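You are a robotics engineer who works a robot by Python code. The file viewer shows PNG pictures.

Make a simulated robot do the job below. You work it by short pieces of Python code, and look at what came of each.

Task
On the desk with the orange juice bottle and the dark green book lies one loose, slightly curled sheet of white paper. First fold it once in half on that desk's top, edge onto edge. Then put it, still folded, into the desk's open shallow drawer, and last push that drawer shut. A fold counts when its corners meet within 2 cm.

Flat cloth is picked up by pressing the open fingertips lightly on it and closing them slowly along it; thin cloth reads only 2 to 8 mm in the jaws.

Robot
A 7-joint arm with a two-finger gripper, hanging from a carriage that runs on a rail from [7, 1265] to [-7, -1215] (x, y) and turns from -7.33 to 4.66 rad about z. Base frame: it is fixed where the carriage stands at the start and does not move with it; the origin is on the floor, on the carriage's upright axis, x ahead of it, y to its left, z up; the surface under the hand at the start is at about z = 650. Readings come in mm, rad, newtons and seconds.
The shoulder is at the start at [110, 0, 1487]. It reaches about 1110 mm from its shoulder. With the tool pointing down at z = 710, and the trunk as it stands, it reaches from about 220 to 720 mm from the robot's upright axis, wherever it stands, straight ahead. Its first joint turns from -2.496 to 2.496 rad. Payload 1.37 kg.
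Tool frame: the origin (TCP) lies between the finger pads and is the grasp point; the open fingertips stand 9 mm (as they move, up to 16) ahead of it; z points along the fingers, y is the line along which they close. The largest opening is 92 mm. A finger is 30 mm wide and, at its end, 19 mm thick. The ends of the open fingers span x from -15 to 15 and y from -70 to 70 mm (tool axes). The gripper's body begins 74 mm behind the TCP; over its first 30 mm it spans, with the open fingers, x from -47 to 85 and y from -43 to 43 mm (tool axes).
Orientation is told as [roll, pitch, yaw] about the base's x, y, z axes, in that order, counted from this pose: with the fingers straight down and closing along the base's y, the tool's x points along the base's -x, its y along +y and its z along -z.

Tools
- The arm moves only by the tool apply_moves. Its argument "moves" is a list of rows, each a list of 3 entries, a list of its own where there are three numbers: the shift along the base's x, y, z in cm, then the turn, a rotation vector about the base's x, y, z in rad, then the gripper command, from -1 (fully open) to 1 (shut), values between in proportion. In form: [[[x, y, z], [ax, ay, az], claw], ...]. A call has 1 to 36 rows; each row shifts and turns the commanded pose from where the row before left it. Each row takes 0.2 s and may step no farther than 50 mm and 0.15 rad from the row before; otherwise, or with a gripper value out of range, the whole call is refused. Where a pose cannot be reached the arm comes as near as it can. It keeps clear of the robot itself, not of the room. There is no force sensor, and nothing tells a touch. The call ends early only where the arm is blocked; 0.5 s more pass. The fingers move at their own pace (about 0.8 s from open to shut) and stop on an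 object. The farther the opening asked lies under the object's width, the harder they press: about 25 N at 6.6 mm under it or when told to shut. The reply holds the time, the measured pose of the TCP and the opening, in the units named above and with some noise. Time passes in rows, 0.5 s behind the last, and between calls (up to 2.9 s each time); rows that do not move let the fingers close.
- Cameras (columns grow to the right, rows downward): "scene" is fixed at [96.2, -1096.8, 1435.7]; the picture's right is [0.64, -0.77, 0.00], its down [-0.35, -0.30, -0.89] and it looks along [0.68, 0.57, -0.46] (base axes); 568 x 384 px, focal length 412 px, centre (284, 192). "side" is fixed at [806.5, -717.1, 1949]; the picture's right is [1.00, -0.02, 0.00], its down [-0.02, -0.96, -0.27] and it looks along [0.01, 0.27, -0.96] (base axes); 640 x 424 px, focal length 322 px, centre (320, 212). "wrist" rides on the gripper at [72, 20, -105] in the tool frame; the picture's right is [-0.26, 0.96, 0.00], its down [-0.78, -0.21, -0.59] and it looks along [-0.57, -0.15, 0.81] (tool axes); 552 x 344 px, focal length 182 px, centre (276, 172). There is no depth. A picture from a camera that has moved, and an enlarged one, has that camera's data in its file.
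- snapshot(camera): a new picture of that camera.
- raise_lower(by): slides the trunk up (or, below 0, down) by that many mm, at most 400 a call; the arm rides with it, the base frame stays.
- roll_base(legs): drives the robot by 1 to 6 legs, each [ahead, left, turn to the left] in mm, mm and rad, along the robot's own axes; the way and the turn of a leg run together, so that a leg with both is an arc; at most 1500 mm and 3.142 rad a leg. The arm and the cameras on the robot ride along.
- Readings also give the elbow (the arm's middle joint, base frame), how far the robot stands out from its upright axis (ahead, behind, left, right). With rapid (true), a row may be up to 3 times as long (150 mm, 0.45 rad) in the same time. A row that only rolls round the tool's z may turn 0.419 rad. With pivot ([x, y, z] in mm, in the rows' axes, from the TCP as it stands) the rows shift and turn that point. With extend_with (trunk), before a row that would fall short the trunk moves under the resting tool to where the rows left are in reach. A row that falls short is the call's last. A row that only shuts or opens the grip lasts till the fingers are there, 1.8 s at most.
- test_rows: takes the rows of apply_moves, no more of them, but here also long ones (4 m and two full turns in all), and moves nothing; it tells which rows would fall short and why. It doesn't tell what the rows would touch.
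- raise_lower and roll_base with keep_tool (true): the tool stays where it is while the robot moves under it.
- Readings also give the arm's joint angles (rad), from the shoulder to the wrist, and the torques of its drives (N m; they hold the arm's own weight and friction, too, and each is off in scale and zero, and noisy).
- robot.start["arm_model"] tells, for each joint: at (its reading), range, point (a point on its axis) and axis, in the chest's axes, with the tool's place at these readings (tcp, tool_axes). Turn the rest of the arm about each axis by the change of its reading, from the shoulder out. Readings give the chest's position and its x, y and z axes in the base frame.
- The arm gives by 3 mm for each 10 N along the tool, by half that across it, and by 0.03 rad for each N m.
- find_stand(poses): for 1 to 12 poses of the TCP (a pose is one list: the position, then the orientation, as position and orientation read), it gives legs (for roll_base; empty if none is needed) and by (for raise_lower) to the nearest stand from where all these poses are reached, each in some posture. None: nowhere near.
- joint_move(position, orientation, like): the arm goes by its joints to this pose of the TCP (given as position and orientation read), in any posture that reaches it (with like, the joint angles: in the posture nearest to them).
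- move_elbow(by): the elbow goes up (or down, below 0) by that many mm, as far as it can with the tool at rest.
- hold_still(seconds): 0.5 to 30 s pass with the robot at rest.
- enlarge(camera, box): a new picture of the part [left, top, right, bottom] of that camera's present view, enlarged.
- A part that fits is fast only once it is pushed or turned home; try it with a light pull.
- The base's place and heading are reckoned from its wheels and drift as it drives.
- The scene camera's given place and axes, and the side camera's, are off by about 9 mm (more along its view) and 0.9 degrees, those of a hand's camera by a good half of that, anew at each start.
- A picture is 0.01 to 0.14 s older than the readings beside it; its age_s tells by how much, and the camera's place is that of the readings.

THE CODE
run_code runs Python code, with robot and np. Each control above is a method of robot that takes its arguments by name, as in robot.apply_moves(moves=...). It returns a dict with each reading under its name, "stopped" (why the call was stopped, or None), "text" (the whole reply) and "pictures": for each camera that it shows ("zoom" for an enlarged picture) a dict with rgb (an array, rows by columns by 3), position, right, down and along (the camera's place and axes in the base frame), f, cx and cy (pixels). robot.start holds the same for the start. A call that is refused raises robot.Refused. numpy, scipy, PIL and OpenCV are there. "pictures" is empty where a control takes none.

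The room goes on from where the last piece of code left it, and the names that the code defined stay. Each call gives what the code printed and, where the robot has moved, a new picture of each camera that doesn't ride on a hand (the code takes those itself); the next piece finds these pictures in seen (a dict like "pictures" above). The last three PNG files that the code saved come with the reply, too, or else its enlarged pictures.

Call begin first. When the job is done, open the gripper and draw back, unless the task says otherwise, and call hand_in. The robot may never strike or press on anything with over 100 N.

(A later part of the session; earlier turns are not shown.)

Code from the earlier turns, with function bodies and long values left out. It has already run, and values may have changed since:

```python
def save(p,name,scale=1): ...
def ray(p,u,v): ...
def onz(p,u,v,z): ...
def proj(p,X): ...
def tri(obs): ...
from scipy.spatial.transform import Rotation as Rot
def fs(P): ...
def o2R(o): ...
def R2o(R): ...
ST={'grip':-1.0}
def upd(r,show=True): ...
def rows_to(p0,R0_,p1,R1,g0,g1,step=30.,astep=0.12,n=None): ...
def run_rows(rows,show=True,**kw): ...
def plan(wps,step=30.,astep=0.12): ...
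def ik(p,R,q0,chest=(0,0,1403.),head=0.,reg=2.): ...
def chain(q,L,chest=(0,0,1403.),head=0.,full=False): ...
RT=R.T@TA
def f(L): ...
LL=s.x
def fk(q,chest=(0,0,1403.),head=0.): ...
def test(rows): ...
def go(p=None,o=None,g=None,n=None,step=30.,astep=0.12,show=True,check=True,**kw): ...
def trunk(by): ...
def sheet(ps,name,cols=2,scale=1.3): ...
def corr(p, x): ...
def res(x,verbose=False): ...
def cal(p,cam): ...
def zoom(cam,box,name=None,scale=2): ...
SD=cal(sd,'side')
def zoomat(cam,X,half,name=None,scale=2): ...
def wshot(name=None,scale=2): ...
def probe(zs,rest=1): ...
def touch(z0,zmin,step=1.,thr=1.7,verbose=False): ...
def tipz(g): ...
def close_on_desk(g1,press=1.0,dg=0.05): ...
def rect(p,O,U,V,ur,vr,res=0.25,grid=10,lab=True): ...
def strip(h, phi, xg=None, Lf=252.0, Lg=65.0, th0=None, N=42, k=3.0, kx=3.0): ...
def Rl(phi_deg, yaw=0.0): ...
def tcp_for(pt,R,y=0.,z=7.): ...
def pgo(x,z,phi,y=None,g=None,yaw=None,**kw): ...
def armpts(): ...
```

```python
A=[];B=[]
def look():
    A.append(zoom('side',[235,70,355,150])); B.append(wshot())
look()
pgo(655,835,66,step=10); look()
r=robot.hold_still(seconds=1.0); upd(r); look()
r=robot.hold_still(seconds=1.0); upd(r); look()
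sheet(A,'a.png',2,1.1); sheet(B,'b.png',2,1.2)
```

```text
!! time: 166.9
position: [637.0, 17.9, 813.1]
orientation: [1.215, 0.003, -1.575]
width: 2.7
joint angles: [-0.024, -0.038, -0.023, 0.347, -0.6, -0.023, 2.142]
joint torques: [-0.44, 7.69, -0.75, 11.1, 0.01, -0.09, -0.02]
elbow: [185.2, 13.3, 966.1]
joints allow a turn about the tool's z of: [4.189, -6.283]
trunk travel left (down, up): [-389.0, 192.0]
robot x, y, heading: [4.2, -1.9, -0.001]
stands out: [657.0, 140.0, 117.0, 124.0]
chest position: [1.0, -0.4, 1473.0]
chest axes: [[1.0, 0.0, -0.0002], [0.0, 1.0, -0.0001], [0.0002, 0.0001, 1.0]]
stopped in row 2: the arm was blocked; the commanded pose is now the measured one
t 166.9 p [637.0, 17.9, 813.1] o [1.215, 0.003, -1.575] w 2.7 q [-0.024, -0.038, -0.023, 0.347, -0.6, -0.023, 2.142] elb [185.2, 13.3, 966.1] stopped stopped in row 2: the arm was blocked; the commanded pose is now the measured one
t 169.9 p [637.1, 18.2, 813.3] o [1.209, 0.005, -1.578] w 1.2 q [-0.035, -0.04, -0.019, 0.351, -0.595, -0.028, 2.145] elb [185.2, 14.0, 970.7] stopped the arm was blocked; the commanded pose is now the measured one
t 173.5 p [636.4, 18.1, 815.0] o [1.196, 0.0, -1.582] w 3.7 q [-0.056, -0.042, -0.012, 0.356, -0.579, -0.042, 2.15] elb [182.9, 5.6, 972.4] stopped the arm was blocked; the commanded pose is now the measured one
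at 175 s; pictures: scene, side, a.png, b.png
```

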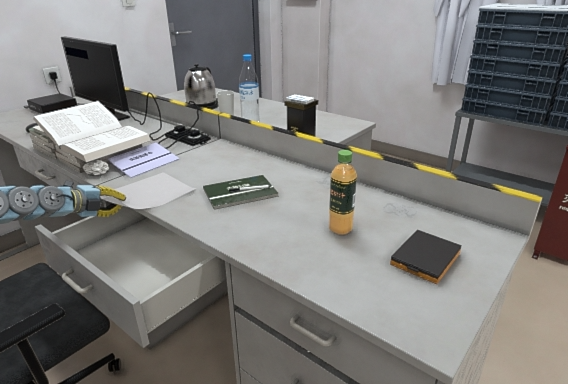

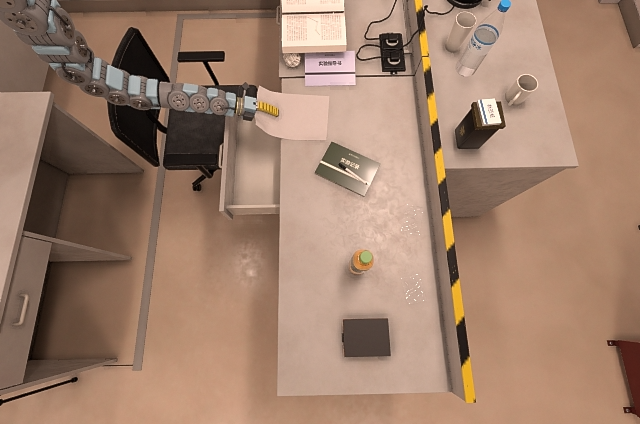

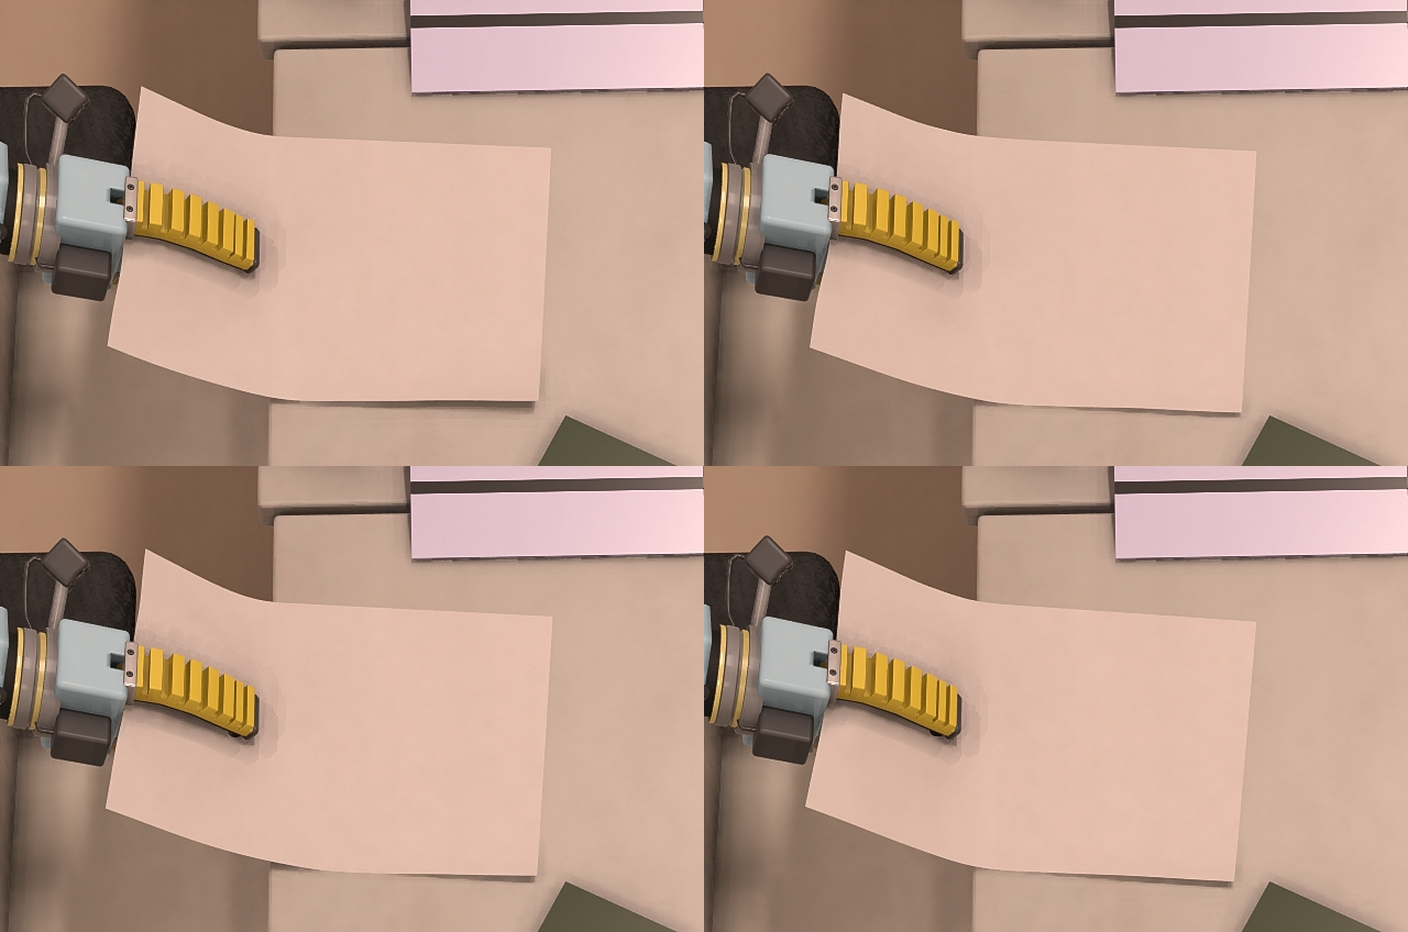

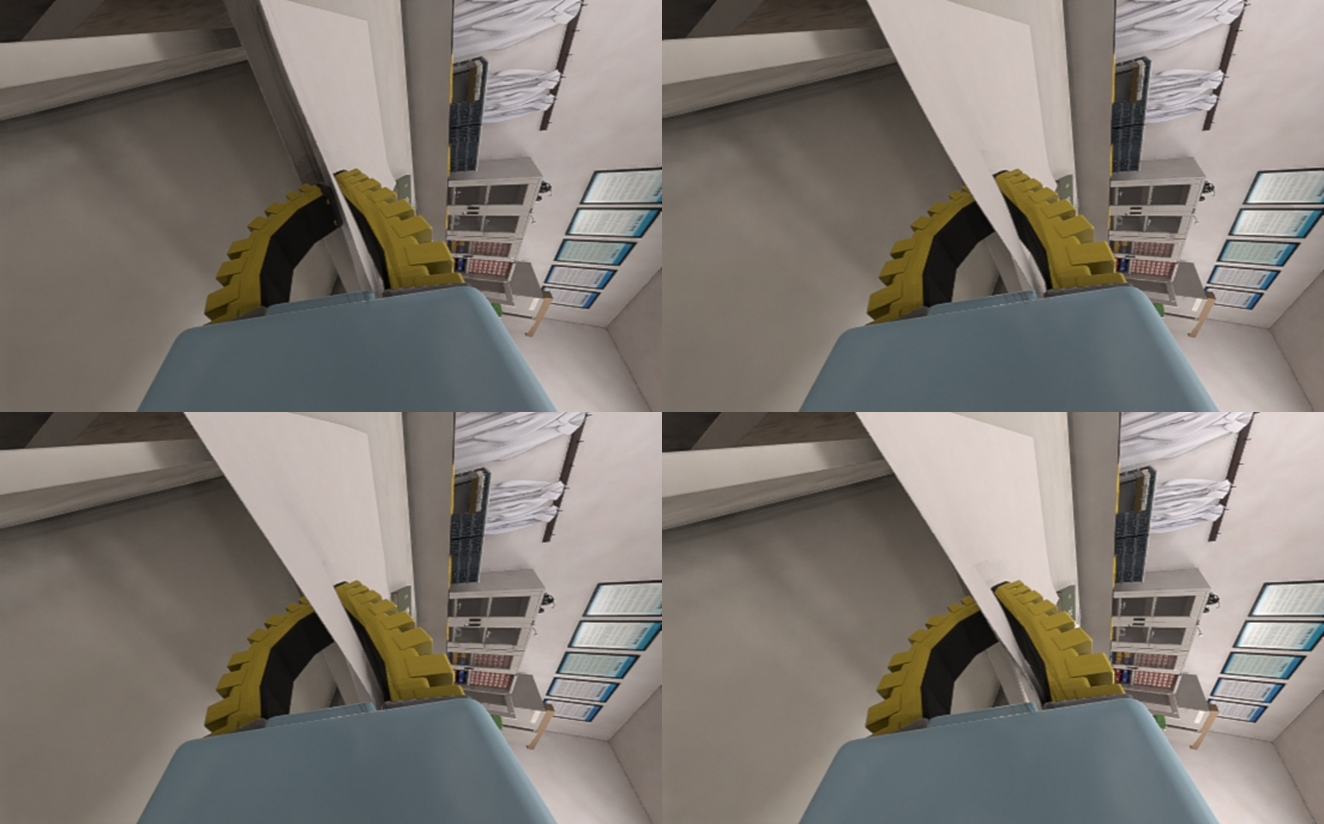

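```python
ST['cp']=ST['p'].copy(); ST['cR']=ST['R'].copy()
r=robot.apply_moves(moves=[[[0,0,0],[0,0,0],0.85]]); upd(r); ST['grip']=0.85
ST['cp']=ST['p'].copy(); ST['cR']=ST['R'].copy()
A=[];B=[]
look()
r=robot.hold_still(seconds=1.0); upd(r); look()
sheet(A,'a.png',2,1.1); sheet(B,'b.png',2,1.2);pc=zoomat('scene',[650,0,815],110,'c.png')
```

```text
t 183.8 p [636.4, 18.4, 815.1] o [1.187, 0.001, -1.583] w 8.0 q [-0.07, -0.042, -0.005, 0.36, -0.565, -0.049, 2.154] elb [186.1, 8.7, 973.3] stopped None
t 184.8 p [636.3, 18.4, 815.1] o [1.187, 0.001, -1.583] w 8.0 q [-0.07, -0.042, -0.005, 0.36, -0.565, -0.049, 2.154] elb [183.5, 7.0, 970.0] stopped None
at 185 s; pictures: scene, side, a.png, b.png, c.png
```

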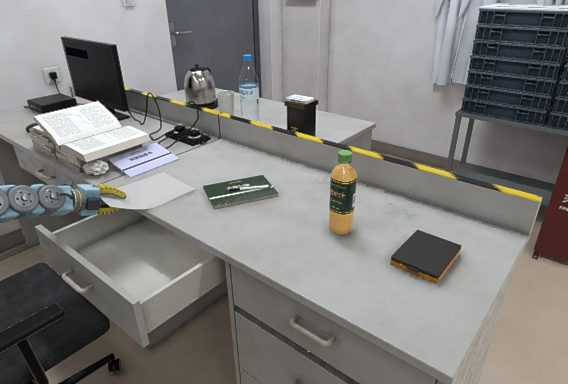

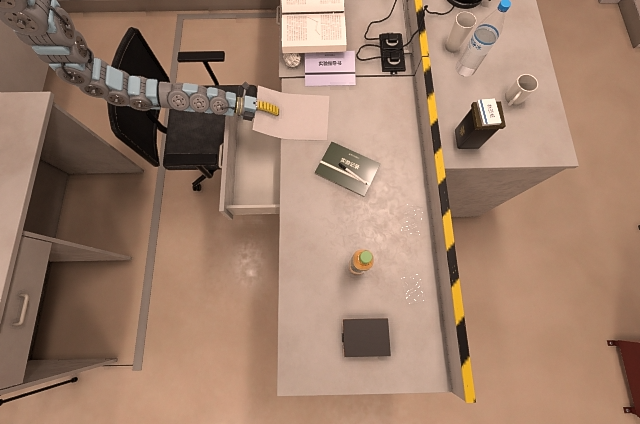

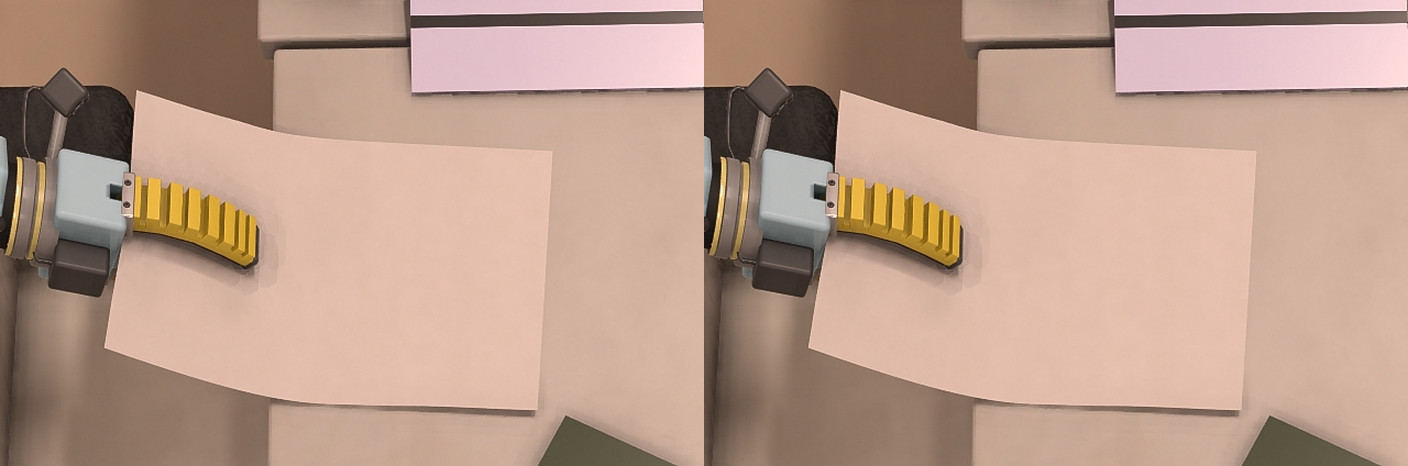

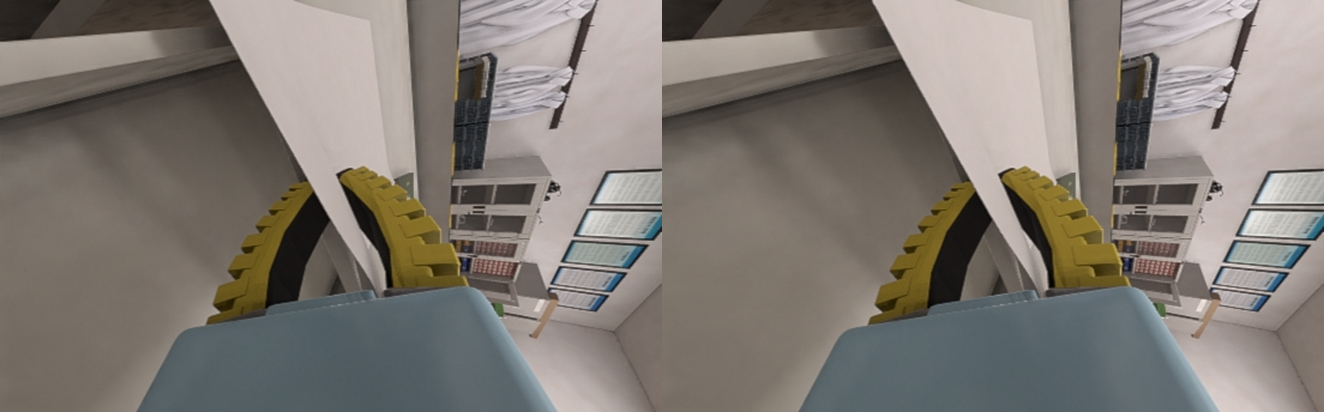

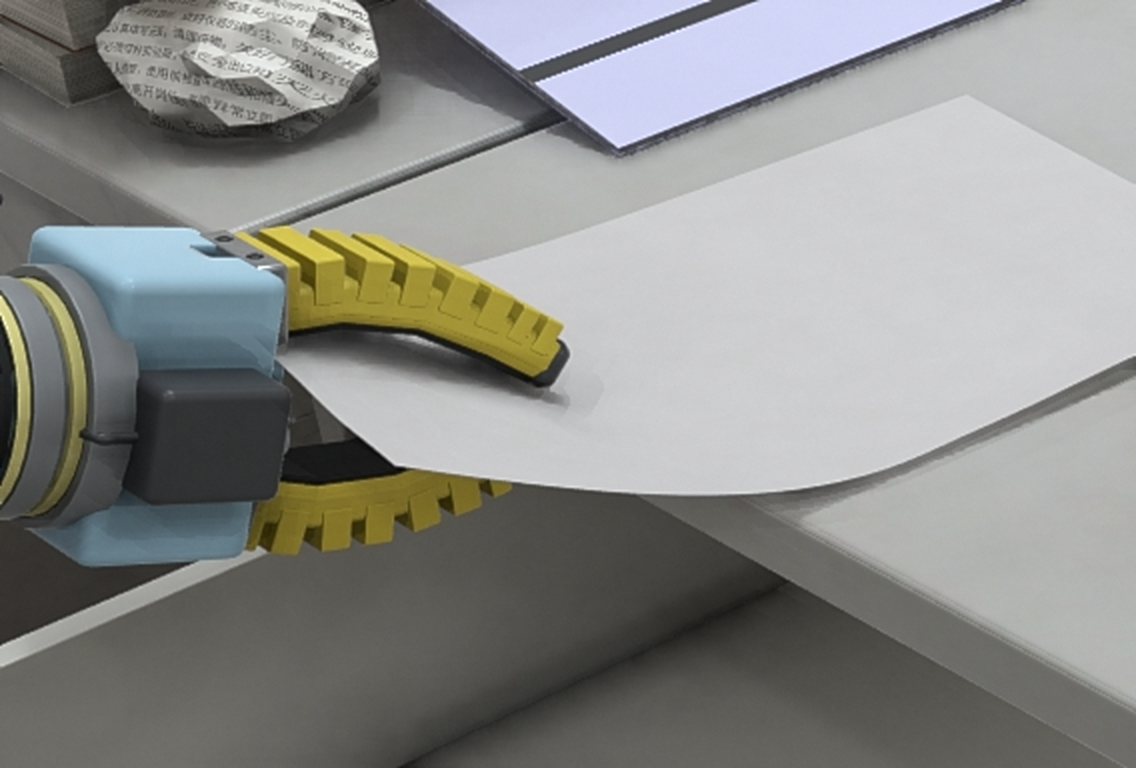

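```python
PY=18.4
pgo(643,800,68,g=-0.6,n=8)
pgo(630,785,68,step=6)
pc=zoomat('scene',[650,0,800],110,'a.png')
```

```text
t 186.8 p [636.0, 17.0, 802.6] o [1.188, 0.003, -1.581] w 74.3 q [-0.03, -0.035, -0.021, 0.342, -0.588, -0.028, 2.133] elb [186.3, 13.5, 969.3] stopped None
t 188.0 p [622.2, 18.3, 786.7] o [1.186, 0.003, -1.581] w 74.3 q [0.028, -0.04, -0.045, 0.328, -0.618, -0.003, 2.098] elb [181.3, 23.9, 965.3] stopped None
at 188 s; pictures: scene, side, a.png
```

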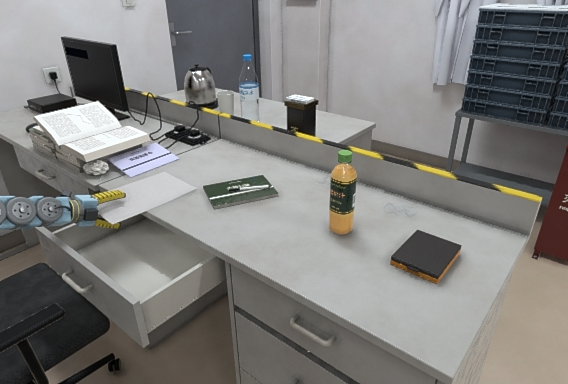

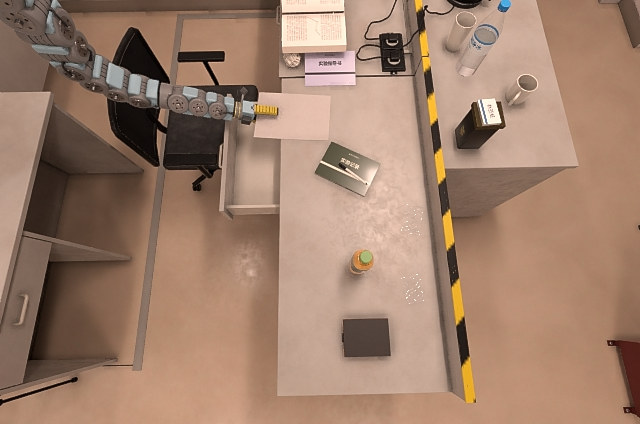

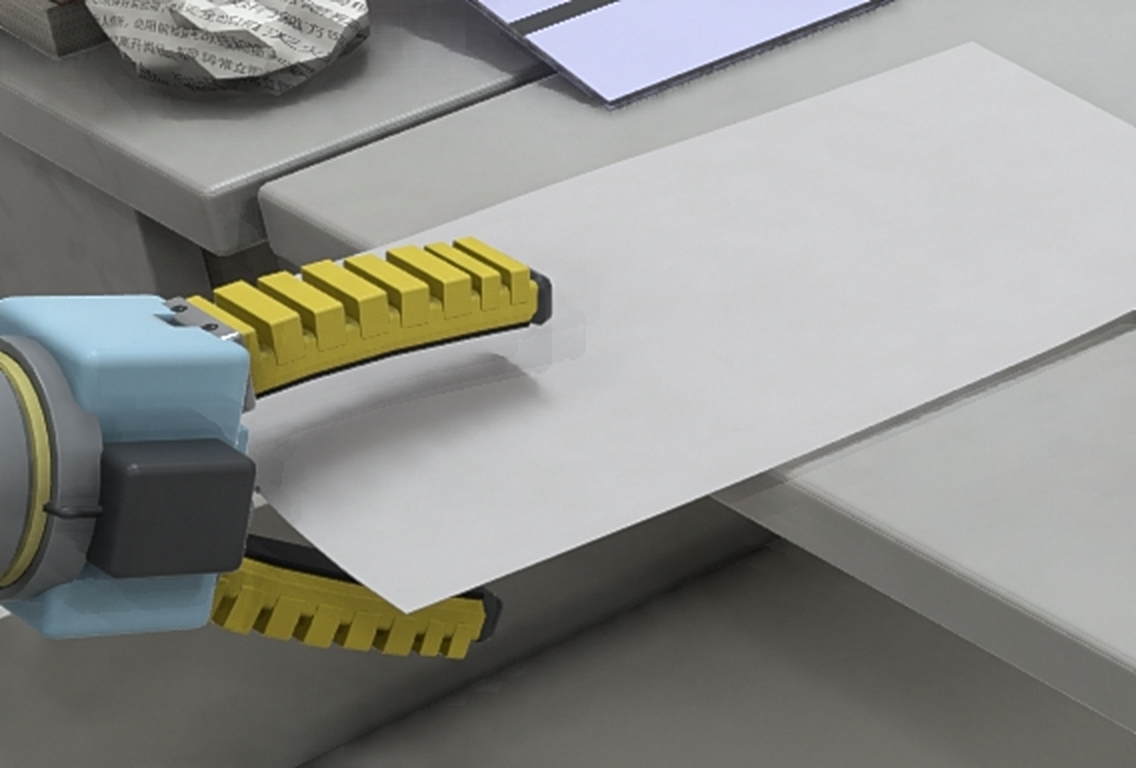

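```python
pgo(595,790,66,step=8)
pgo(555,805,64,step=8)
pc=zoomat('scene',[620,0,790],130,'a.png')
pgo(555,880,64)
pc=zoomat('scene',[700,0,790],150,'b.png'); ps=zoom('side',[235,70,355,150],'c.png')
```

```text
t 189.4 p [587.9, 16.9, 794.0] o [1.151, -0.002, -1.579] w 74.3 q [-0.063, -0.077, -0.01, 0.374, -0.548, -0.044, 2.124] elb [141.6, 6.7, 966.4] stopped None
t 191.1 p [548.2, 17.7, 807.7] o [1.121, 0.002, -1.577] w 74.3 q [-0.126, -0.12, 0.01, 0.424, -0.483, -0.082, 2.126] elb [102.4, -9.1, 976.6] stopped None
t 192.2 p [547.6, 18.8, 882.1] o [1.118, 0.003, -1.575] w 74.3 q [-0.213, -0.15, 0.096, 0.511, -0.361, -0.185, 2.176] elb [104.4, -37.3, 1001.2] stopped None
at 192 s; pictures: scene, side, a.png, b.png, c.png
```

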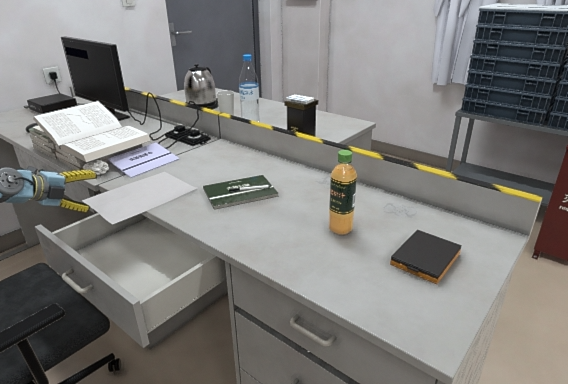

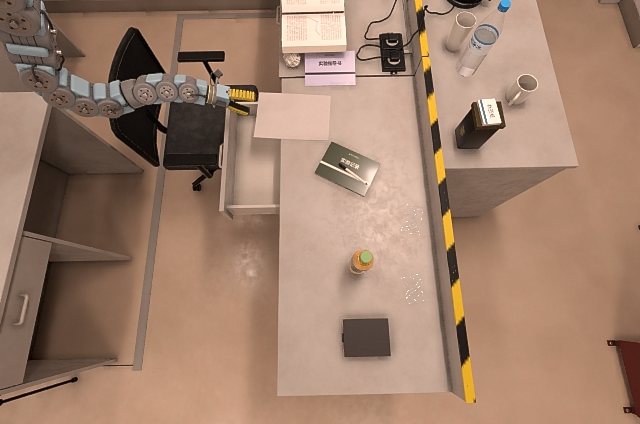

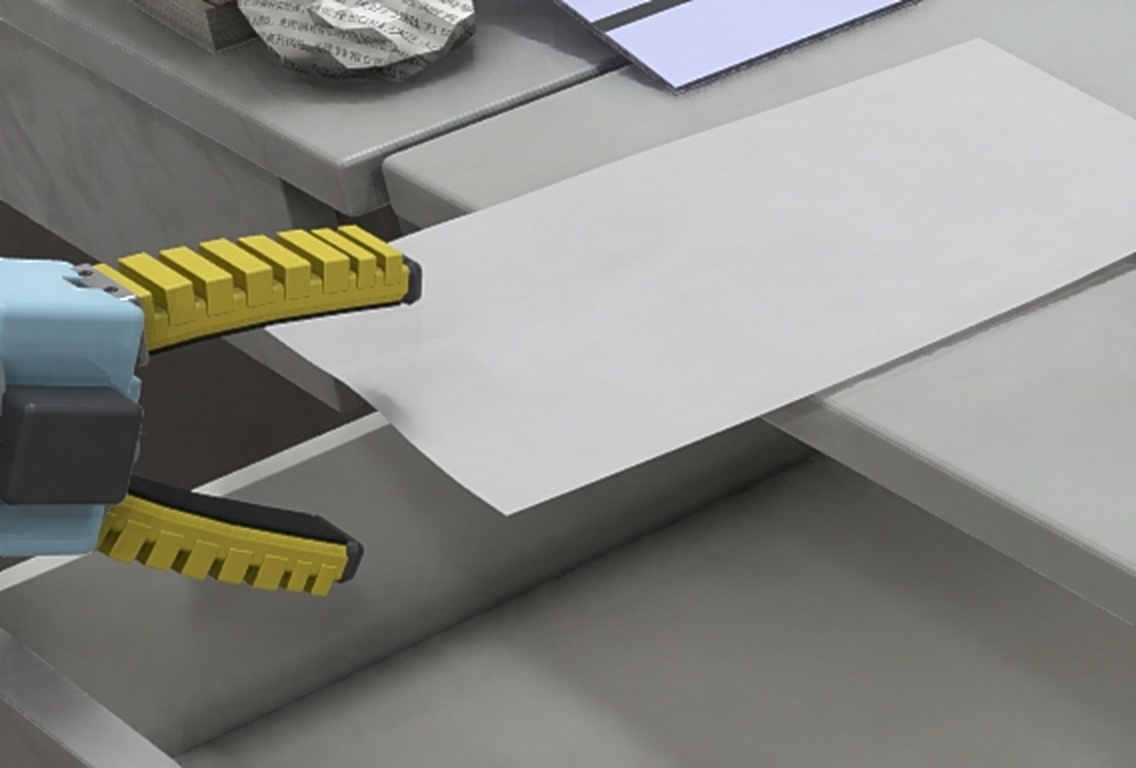

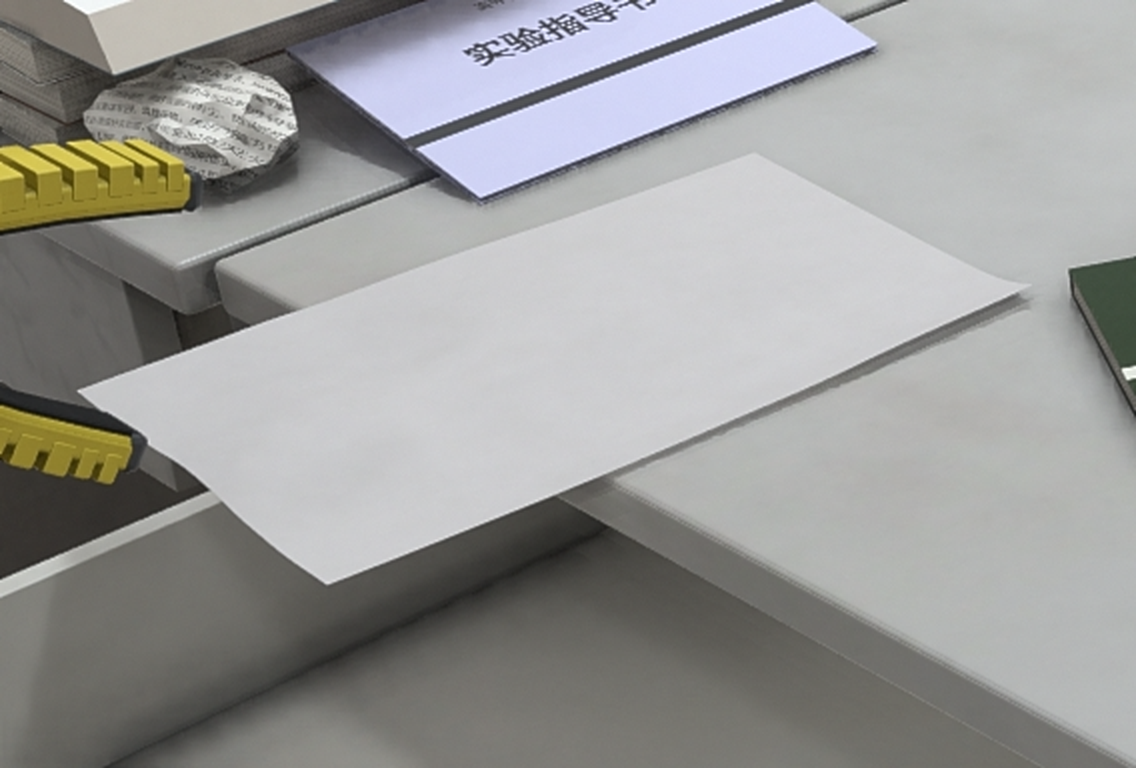

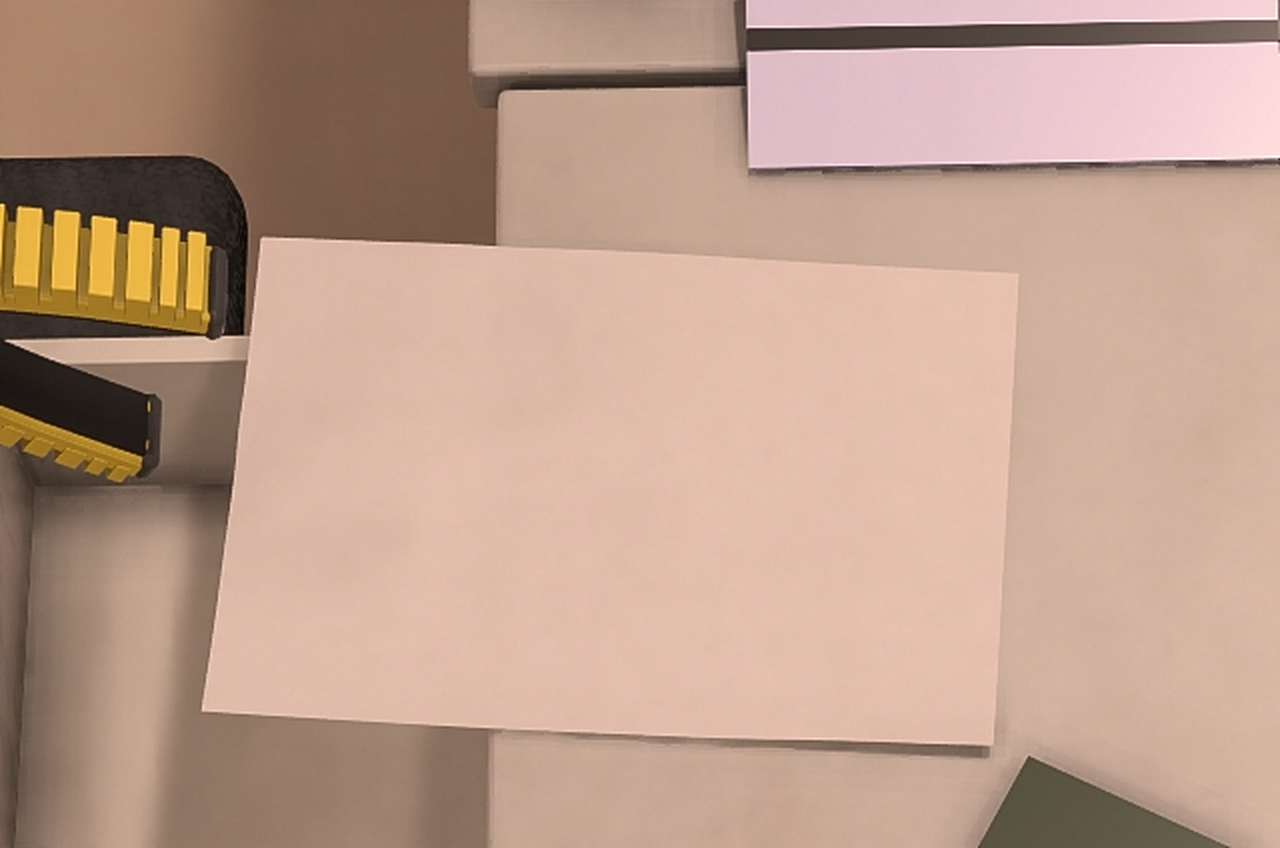

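```python
P={'NL':tri([(pc,78/2,391/2),(ps,261/2,237/2)])[0],'NR':tri([(pc,329/2,585/2),(ps,202/2,711/2)])[0],'FL':tri([(pc,755/2,153/2),(ps,1018/2,274/2)])[0],'FR':tri([(pc,1031/2,287/2),(ps,993/2,745/2)])[0]}
print(P)
pgo(555,910,64,show=False)
A=[]
for g in (0.85,0.93,0.85,0.96,0.85,0.98,0.85,0.99,0.85,0.998,0.85,1.0):
    t0=ST['r']['time']
    r=go(g=g,n=1,show=False); print(g,round(46*(1-g),2),r['width'],round(r['time']-t0,1),r['stopped'])
    if g>0.9:
        w=wshot(); A.append({'rgb':w['rgb'][120:260,160:400]})
sheet(A,'a.png',3,2.2)
go(g=0,n=1)
```

```text
{'NL': array([569.8, 126.9, 800.5]), 'NR': array([553.4, -79.7, 801.8]), 'FL': array([865.5, 103.2, 798.9]), 'FR': array([ 848.7, -102.9,  804.8])}
0.85 6.9 8.3 0.9 None
0.93 3.22 5.5 1.2 None
0.85 6.9 8.1 0.7 None
0.96 1.84 3.0 0.8 None
0.85 6.9 7.6 0.6 None
0.98 0.92 0.0 0.6 None
0.85 6.9 7.5 0.6 None
0.99 0.46 0.1 0.6 None
0.85 6.9 7.6 0.6 None
0.998 0.09 0.4 0.6 None
0.85 6.9 7.8 0.6 None
1.0 0.0 0.0 0.6 None
t 202.0 p [547.6, 17.2, 912.7] o [1.118, 0.003, -1.577] w 46.7 q [-0.213, -0.159, 0.141, 0.546, -0.307, -0.227, 2.199] elb [107.7, -56.4, 1014.3] stopped None
at 202 s; pictures: scene, side, a.png
```

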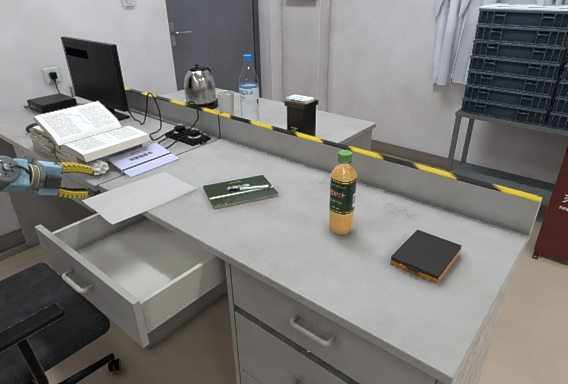

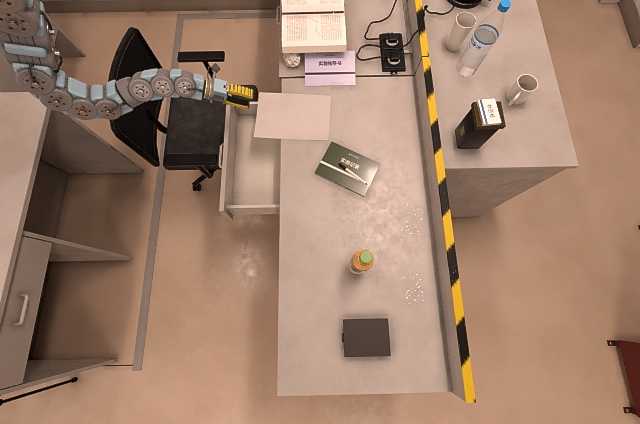

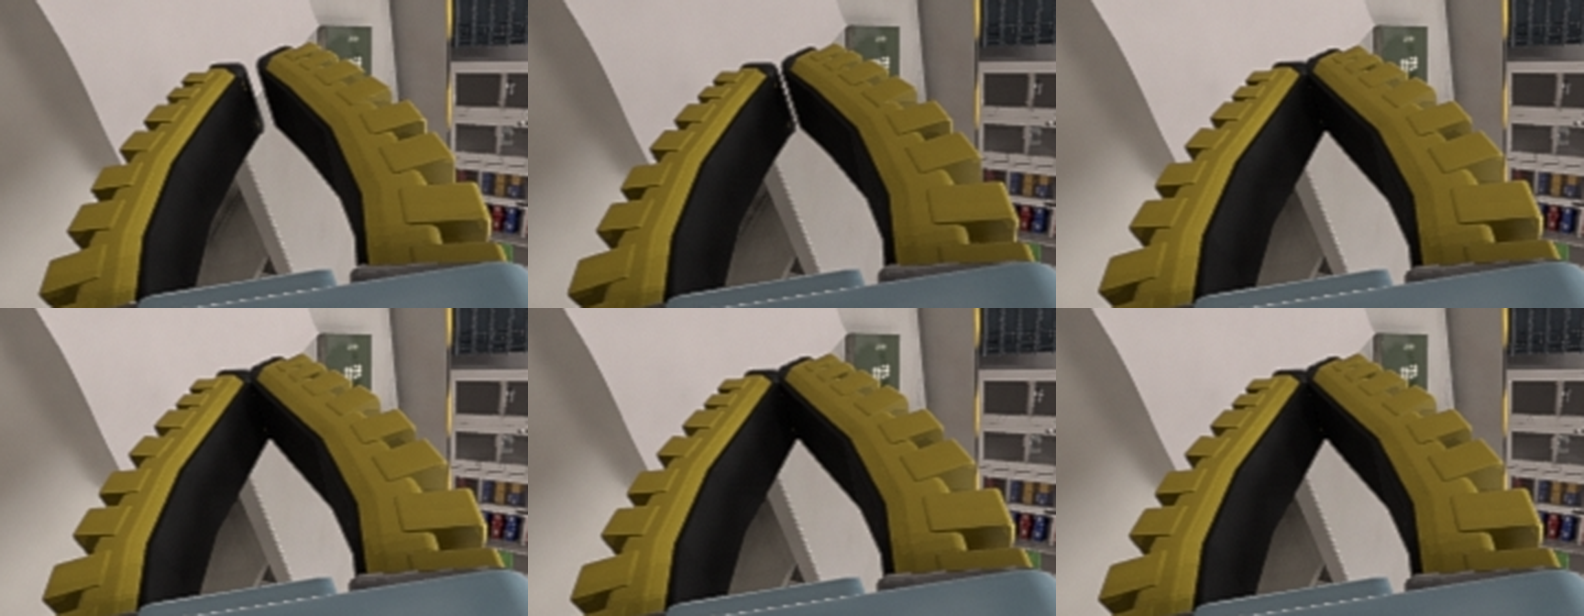

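```python
A=[]
for g in (0.955,0.962,0.966,0.97,0.974,0.978):
    go(g=0.8,n=1,show=False)
    r=go(g=g,n=1,show=False); w1=r['width']; r=robot.hold_still(seconds=0.6); upd(r,False); print(g,round(46*(1-g),2),w1,r['width'])
    z=robot.enlarge(camera='wrist',box=[240,130,320,190])['pictures']['zoom']; A.append(z)
sheet(A,'a.png',3,0.9)
go(g=0,n=1)
```

```text
0.955 2.07 4.3 4.3
0.962 1.75 0.0 0.0
0.966 1.56 0.1 0.1
0.97 1.38 0.0 0.0
0.974 1.2 0.0 0.0
0.978 1.01 0.1 0.1
t 214.6 p [547.4, 17.3, 912.4] o [1.119, 0.002, -1.576] w 47.0 q [-0.213, -0.159, 0.138, 0.546, -0.309, -0.227, 2.197] elb [105.1, -53.7, 1013.9] stopped None
at 215 s; pictures: scene, side, a.png
```

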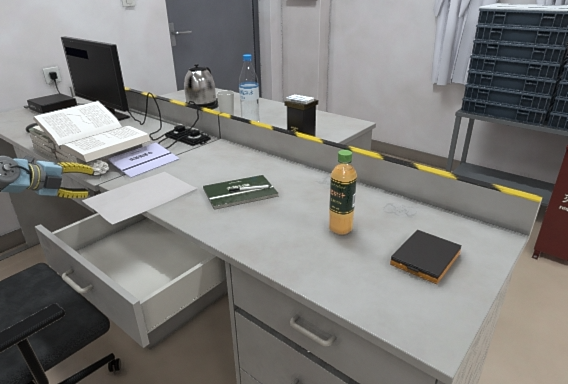

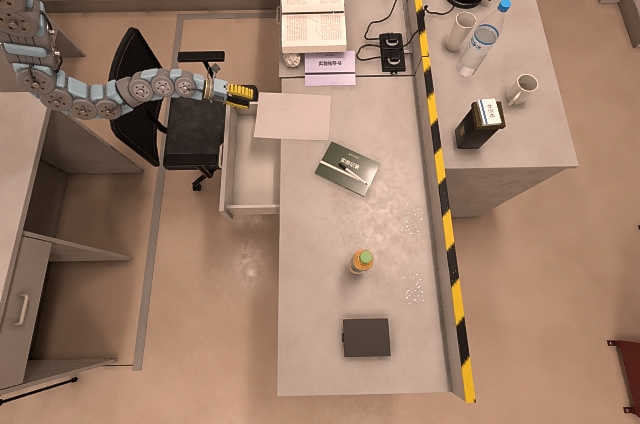

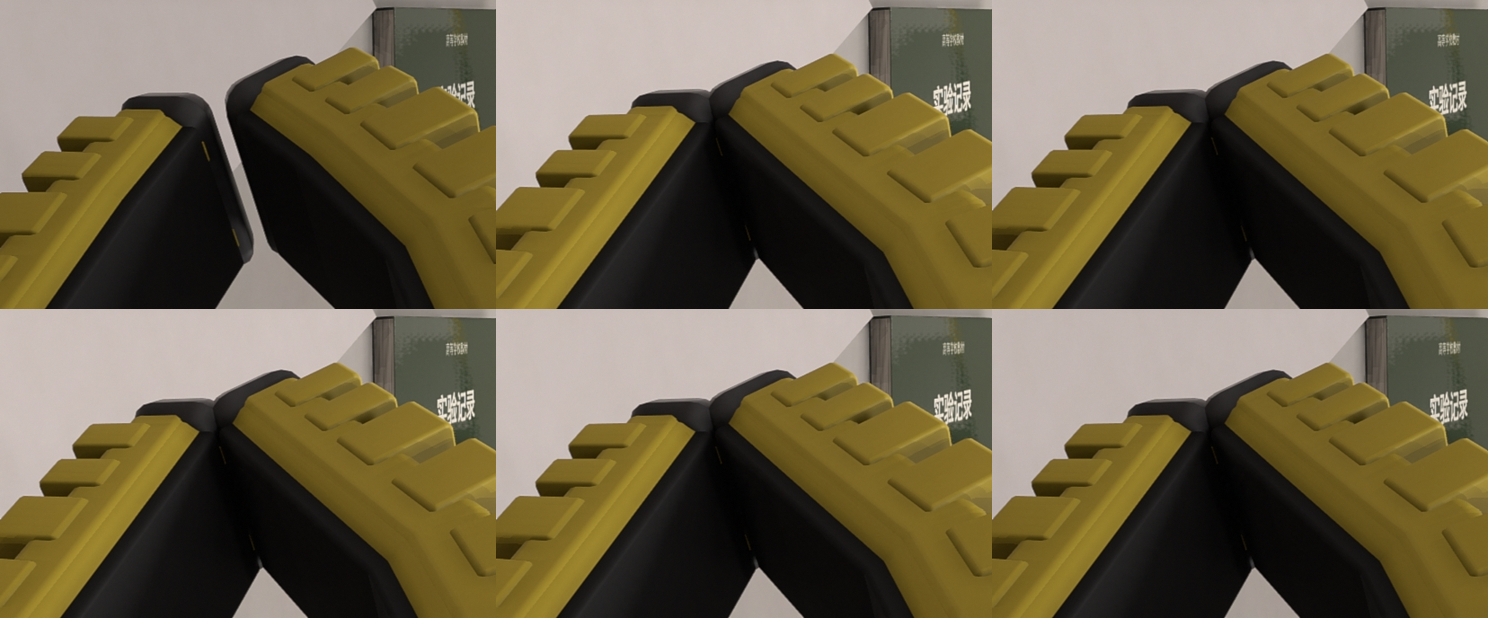

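```python
def strip2(h,phit,xg,d=55.,Lg=65.,th0=None,N=40,k=3.,kx=3.,play=21.,stick=True):
    # +x = fold side (toward robot). phit = forward lean of the tool (deg). free end at -xg
    Lf=297-d;ds=Lf/N;B=Lg**3; phi=np.radians(-phit+play); kk=1/(ds/(2*B)+d/(3*B)*1.3)
    th=np.full(N,-1.45) if th0 is None else th0.copy()
    T=np.tril(np.ones((N,N))); D=np.eye(N)-np.eye(N,k=-1)
    m=np.full(N,ds);m[-1]=ds/2
    def E(th):
        dth=D@th;dth[0]-=phi
        kv=np.full(N,B/ds);kv[0]=kk if dth[0]>0 else 1e-3
        x=np.cumsum(np.sin(th))*ds;z=h-np.cumsum(np.cos(th))*ds
        pen=np.minimum(z,0)
        e=.5*(kv*dth**2).sum()+(m*z).sum()+5*k*ds*(pen**2).sum()
        fz=m+10*k*ds*pen; fx=np.zeros(N)
        if stick: ex=x[-1]+xg; e+=5*kx*ex**2; fx[-1]=kx*10*ex
        g=D.T@(kv*dth)+ds*np.sin(th)*(T.T@fz)+ds*np.cos(th)*(T.T@fx)
        H=D.T@(kv[:,None]*D)+np.diag(ds*np.cos(th)*(T.T@fz)-ds*np.sin(th)*(T.T@fx))
        Jz=T*(ds*np.sin(th));a=pen<0
        H+=10*k*ds*Jz[a].T@Jz[a]
        if stick: jx=ds*np.cos(th);H+=10*kx*np.outer(jx,jx)
        return e,g,H,x,z,fx[-1],-(10*k*ds*pen).sum(),dth,kv[0]*dth[0]
    lam=10.;e,g,H,*_=E(th)
    for it in range(400):
        try: np.linalg.cholesky(H+lam*np.eye(N)); st=-np.linalg.solve(H+lam*np.eye(N),g)
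        except np.linalg.LinAlgError: lam*=4; continue
        if np.abs(st).max()>0.15: st*=0.15/np.abs(st).max()
        e2,g2,H2,*_=E(th+st)
        if e2<=e:
            th=th+st;e,g,H=e2,g2,H2;lam=max(lam/3,1e-3)
            if np.abs(g).max()<0.05: break
        else: lam=lam*4+1
    e,g,H,x,z,fx,fn,dth,M=E(th)
    F=np.array([-fx,fn-Lf])   # force of the free part on the gripped point
    t=np.array([np.sin(th[0]),-np.cos(th[0])]); n=np.array([np.cos(th[0]),np.sin(th[0])])
    Ft=F@t+d*np.cos(th[0]);Ne=max(M,0)/d;Nt=F@n+Ne
    return dict(th=th,x=x,z=z,off=-x[-1],mu=fx/max(fn,1),fn=fn,M=M,mup=Ft/(abs(Nt)+Ne+1e-6),Nt=Nt,kmax=np.abs(dth[1:]).max()/ds,zmax=z.max(),xmax=x.max(),a0=np.degrees(th[0]))
def evalpath(path,mud=0.3,**kw):
    th=None;prev=None;xe=None
    for (x,h,ph) in path:
        if prev is None: prev=(x,h,ph); r=strip2(h,ph,0,stick=False,**kw); th=r['th']; xe=x+r['off']
        for s in np.linspace(0,1,5)[1:]:
            xx,hh,pp=np.array(prev)*(1-s)+np.array((x,h,ph))*s
            r=strip2(hh,pp,xe-xx,th0=th,**kw)
            n=0
            while abs(r['mu'])>mud and n<80:
                xe-=np.sign(r['mu'])*1.5; r=strip2(hh,pp,xe-xx,th0=r['th'],**kw); n+=1
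            th=r['th']
        prev=(x,h,ph)
        print(f"x {x} h {h} phi {ph}: end {xe:.0f} off {xe-x:.0f} mu {r['mu']:+.2f} mupad {r['mup']:+.2f} Nt {r['Nt']:.0f} M/d {r['M']/55:.0f} a0 {r['a0']:.0f} Rmin {1/r['kmax']:.0f} belly x {x-r['xmax']:.0f} zmax {r['zmax']:.0f}")
pathA=[(625,15,80),(630,50,90),(650,100,90),(680,150,90),(710,170,80),(740,165,60),(760,145,40),(775,120,20),(780,95,5),(780,70,0),(780,45,0),(778,25,0),(775,10,0)]
for mud in (0.3,0.5):
    print(mud);evalpath(pathA,mud)
```

```text
0.3
x 625 h 15 phi 80: end 865 off 240 mu +0.00 mupad +0.65 Nt 48 M/d -0 a0 -73 Rmin 223 belly x 631 zmax 13
x 630 h 50 phi 90: end 861 off 231 mu +0.12 mupad +0.67 Nt 105 M/d 29 a0 -60 Rmin 153 belly x 635 zmax 47
x 650 h 100 phi 90: end 856 off 206 mu +0.25 mupad +0.68 Nt 156 M/d 57 a0 -51 Rmin 108 belly x 655 zmax 96
x 680 h 150 phi 90: end 852 off 172 mu +0.26 mupad +0.66 Nt 190 M/d 75 a0 -46 Rmin 80 belly x 684 zmax 146
x 710 h 170 phi 80: end 852 off 142 mu -0.19 mupad +0.64 Nt 181 M/d 75 a0 -36 Rmin 78 belly x 714 zmax 165
x 740 h 165 phi 60: end 871 off 131 mu -0.28 mupad +0.92 Nt 135 M/d 55 a0 -22 Rmin 79 belly x 742 zmax 159
x 760 h 145 phi 40: end 898 off 138 mu -0.30 mupad +1.30 Nt 88 M/d 31 a0 -9 Rmin 72 belly x 761 zmax 139
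x 775 h 120 phi 20: end 925 off 150 mu -0.30 mupad +1.92 Nt 56 M/d 8 a0 3 Rmin 63 belly x 773 zmax 114
x 780 h 95 phi 5: end 961 off 181 mu -0.29 mupad +1.47 Nt 63 M/d -0 a0 -7 Rmin 67 belly x 781 zmax 89
x 780 h 70 phi 0: end 990 off 210 mu -0.27 mupad +0.96 Nt 69 M/d -0 a0 -28 Rmin 84 belly x 783 zmax 65
x 780 h 45 phi 0: end 1008 off 228 mu -0.22 mupad +0.60 Nt 66 M/d -0 a0 -48 Rmin 113 belly x 784 zmax 41
x 778 h 25 phi 0: end 1014 off 236 mu -0.26 mupad -0.04 Nt 62 M/d -0 a0 -63 Rmin 151 belly x 783 zmax 22
x 775 h 10 phi 0: end 1015 off 240 mu -0.13 mupad -0.07 Nt 46 M/d -0 a0 -77 Rmin 262 belly x 781 zmax 9
0.5
x 625 h 15 phi 80: end 865 off 240 mu +0.00 mupad +0.65 Nt 48 M/d -0 a0 -73 Rmin 223 belly x 631 zmax 13
x 630 h 50 phi 90: end 862 off 232 mu +0.36 mupad +0.97 Nt 99 M/d 26 a0 -61 Rmin 168 belly x 635 zmax 47
x 650 h 100 phi 90: end 858 off 208 mu +0.43 mupad +0.76 Nt 153 M/d 55 a0 -52 Rmin 112 belly x 655 zmax 96
x 680 h 150 phi 90: end 855 off 175 mu +0.46 mupad +0.71 Nt 187 M/d 73 a0 -47 Rmin 83 belly x 684 zmax 146
x 710 h 170 phi 80: end 855 off 145 mu -0.13 mupad +0.67 Nt 178 M/d 73 a0 -36 Rmin 81 belly x 714 zmax 165
x 740 h 165 phi 60: end 855 off 115 mu -0.41 mupad +0.66 Nt 152 M/d 67 a0 -18 Rmin 65 belly x 742 zmax 159
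x 760 h 145 phi 40: end 855 off 95 mu -0.40 mupad +0.44 Nt 148 M/d 68 a0 2 Rmin 47 belly x 740 zmax 139
x 775 h 120 phi 20: end 855 off 80 mu -0.32 mupad +0.22 Nt 172 M/d 74 a0 24 Rmin 36 belly x 731 zmax 114
x 780 h 95 phi 5: end 855 off 75 mu -0.24 mupad +0.06 Nt 221 M/d 87 a0 43 Rmin 29 belly x 722 zmax 91
x 780 h 70 phi 0: end 855 off 75 mu -0.14 mupad -0.06 Nt 319 M/d 119 a0 58 Rmin 23 belly x 714 zmax 67
x 780 h 45 phi 0: end 855 off 75 mu -0.01 mupad -0.11 Nt 444 M/d 165 a0 72 Rmin 19 belly x 708 zmax 44
x 778 h 25 phi 0: end 855 off 77 mu +0.10 mupad -0.13 Nt 545 M/d 203 a0 83 Rmin 16 belly x 705 zmax 37
x 775 h 10 phi 0: end 855 off 80 mu +0.20 mupad -0.13 Nt 620 M/d 231 a0 92 Rmin 15 belly x 704 zmax 34
at 215 s; pictures: none, as the robot has not moved
```

```python
def jac(r):
    q=np.array(r['joint angles']);p,R,Pp,A,I=chain(q,LL,r['chest position'],0,True)
    J=np.zeros((6,7))
    for pp,a,j in zip(Pp,A,I): J[:3,j]+=np.cross(a,(p+R@RT[:,2]*10-pp)/1000);J[3:,j]+=a
    return J
def avg_tq(n=4):
    T=[]
    for i in range(n):
        r=robot.apply_moves(moves=[[[0,0,0],[0,0,0],ST['grip']]]);upd(r,False);T.append(r['joint torques'])
    return np.mean(T,0)
pgo(700,930,30,g=-1)
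go([760,8,900],[0,0,-1.2],astep=0.15)
trunk(-150)
go([760,8,860],[0,0,-0.08],astep=0.15)
go([760,8,816])
T0=avg_tq();print(T0)
```

```text
t 216.2 p [694.6, 16.0, 934.1] o [0.522, 0.0, -1.576] w 92.0 q [-0.216, 0.079, 0.272, 0.471, 0.415, -0.527, 1.925] elb [363.7, -60.5, 1092.8] stopped None
t 218.0 p [757.2, 7.5, 900.5] o [0.0, 0.001, -1.202] w 92.0 q [-0.333, 0.326, 0.218, 0.148, 0.239, -0.539, 1.176] elb [532.4, 14.6, 1196.4] stopped None
t 220.7 p [757.6, 6.7, 902.1] o [0.002, 0.0, -1.202] w 92.0 q [-0.464, 0.335, 0.367, 0.244, 0.421, -0.688, 1.227] elb [536.6, 5.4, 1116.9] stopped None
[-0.0, 0.6, 1325.0] [-239.0, 342.0]
t 222.8 p [761.6, 9.4, 856.9] o [-0.001, 0.004, -0.078] w 92.0 q [-0.73, 0.393, 0.483, 0.094, 0.325, -0.572, -0.073] elb [537.6, 43.2, 1137.6] stopped None
t 223.7 p [762.3, 10.2, 812.7] o [0.001, 0.007, -0.079] w 92.0 q [-0.668, 0.387, 0.431, 0.072, 0.305, -0.531, -0.07] elb [542.2, 44.2, 1117.1] stopped None
[ 0.09  17.943  3.975  4.19  -0.002 -0.085 -0.068]
at 225 s; pictures: scene, side
```

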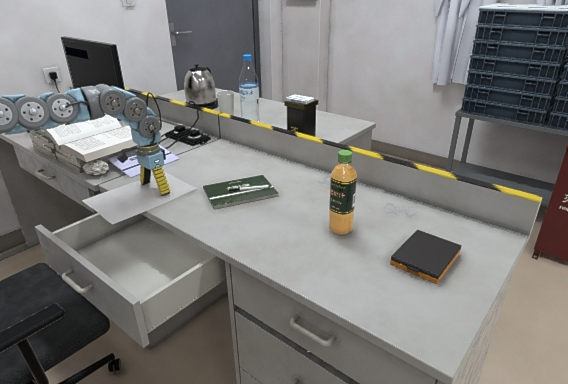

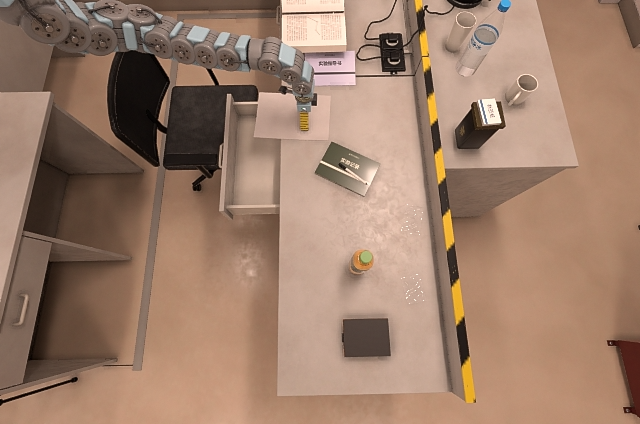

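```python
def sync(n=4,amp=2.):
    D=[];RV=[]
    p0=ST['cp'].copy()
    for i in range(n):
        go(p0+[0,0,amp*(1-i%2)],n=1,show=False,check=False); D.append(ST['p']-ST['cp']); RV.append(Rot.from_matrix(ST['R']@ST['cR'].T).as_rotvec())
    d=np.mean(D,0);rv=np.mean(RV,0);print('sync',d,np.std(D,0),rv)
    ST['cp']=ST['cp']+d;ST['cR']=Rot.from_rotvec(rv).as_matrix()@ST['cR']
go([760,8,822],show=False); sync()
go([760,8,815],[0,0,-0.08]); T0=avg_tq()
def wrench(T0):
    T=avg_tq(3);J=jac(ST['r']);sg=np.array([.3,.5,.3,.2,.06,.04,.03])
    # drive torque = gravity - J^T F_ext
    A=-J.T/sg[:,None];b=(T-T0)/sg
    A=np.vstack([A,np.diag([0,0,0,1/.3,1/.08,1/.1])]);b=np.r_[b,np.zeros(6)]
    return np.linalg.lstsq(A,b,rcond=None)[0]
go([760,8,808],step=3);print('press',wrench(T0))
go([772,8,808],step=3);print('+x',wrench(T0))
go([760,8,808],step=3);print('-x',wrench(T0))
go([748,8,808],step=3);print('-x',wrench(T0))
go([760,8,808],step=3);print('+x',wrench(T0))
go([760,8,809.3],step=3)
```

```text
sync [ 1.175  1.375 -2.8  ] [0.676 0.426 0.3  ] [0.    0.005 0.001]
t 228.3 p [760.1, 9.1, 815.3] o [0.002, -0.007, -0.079] w 92.0 q [-0.702, 0.382, 0.456, 0.075, 0.333, -0.531, -0.075] elb [537.0, 43.6, 1115.8] stopped None
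t 230.3 p [760.5, 8.5, 809.4] o [0.0, -0.007, -0.079] w 91.8 q [-0.689, 0.382, 0.447, 0.073, 0.328, -0.527, -0.073] elb [537.4, 40.2, 1113.0] stopped None
press [-2.002  0.41   7.594 -0.009  0.003 -0.002]
t 233.0 p [772.4, 7.9, 810.7] o [0.001, -0.005, -0.077] w 91.8 q [-0.597, 0.4, 0.387, 0.066, 0.258, -0.518, -0.066] elb [552.3, 39.5, 1116.6] stopped None
+x [-2.275 -0.373  8.115  0.187 -0.022 -0.007]
t 235.0 p [762.7, 6.5, 811.4] o [0.001, -0.01, -0.079] w 91.8 q [-0.682, 0.382, 0.443, 0.073, 0.326, -0.525, -0.073] elb [539.0, 40.3, 1114.0] stopped None
-x [ 1.024 -0.299  5.746  0.032 -0.004 -0.004]
t 237.1 p [749.5, 6.8, 811.4] o [0.001, -0.008, -0.081] w 91.8 q [-0.778, 0.367, 0.503, 0.075, 0.396, -0.531, -0.082] elb [523.6, 45.6, 1110.6] stopped None
-x [ 1.041  0.391  4.317 -0.115  0.028 -0.012]
t 239.3 p [760.2, 8.7, 810.1] o [-0.001, -0.006, -0.079] w 91.8 q [-0.691, 0.38, 0.449, 0.075, 0.333, -0.529, -0.073] elb [533.4, 45.1, 1113.9] stopped None
+x [-1.038  0.096  4.565  0.022  0.004  0.011]
t 240.8 p [760.2, 8.7, 810.2] o [-0.001, -0.006, -0.079] w 91.7 q [-0.691, 0.38, 0.449, 0.075, 0.333, -0.529, -0.073] elb [536.0, 40.1, 1115.1] stopped None
at 241 s; pictures: scene, side
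```

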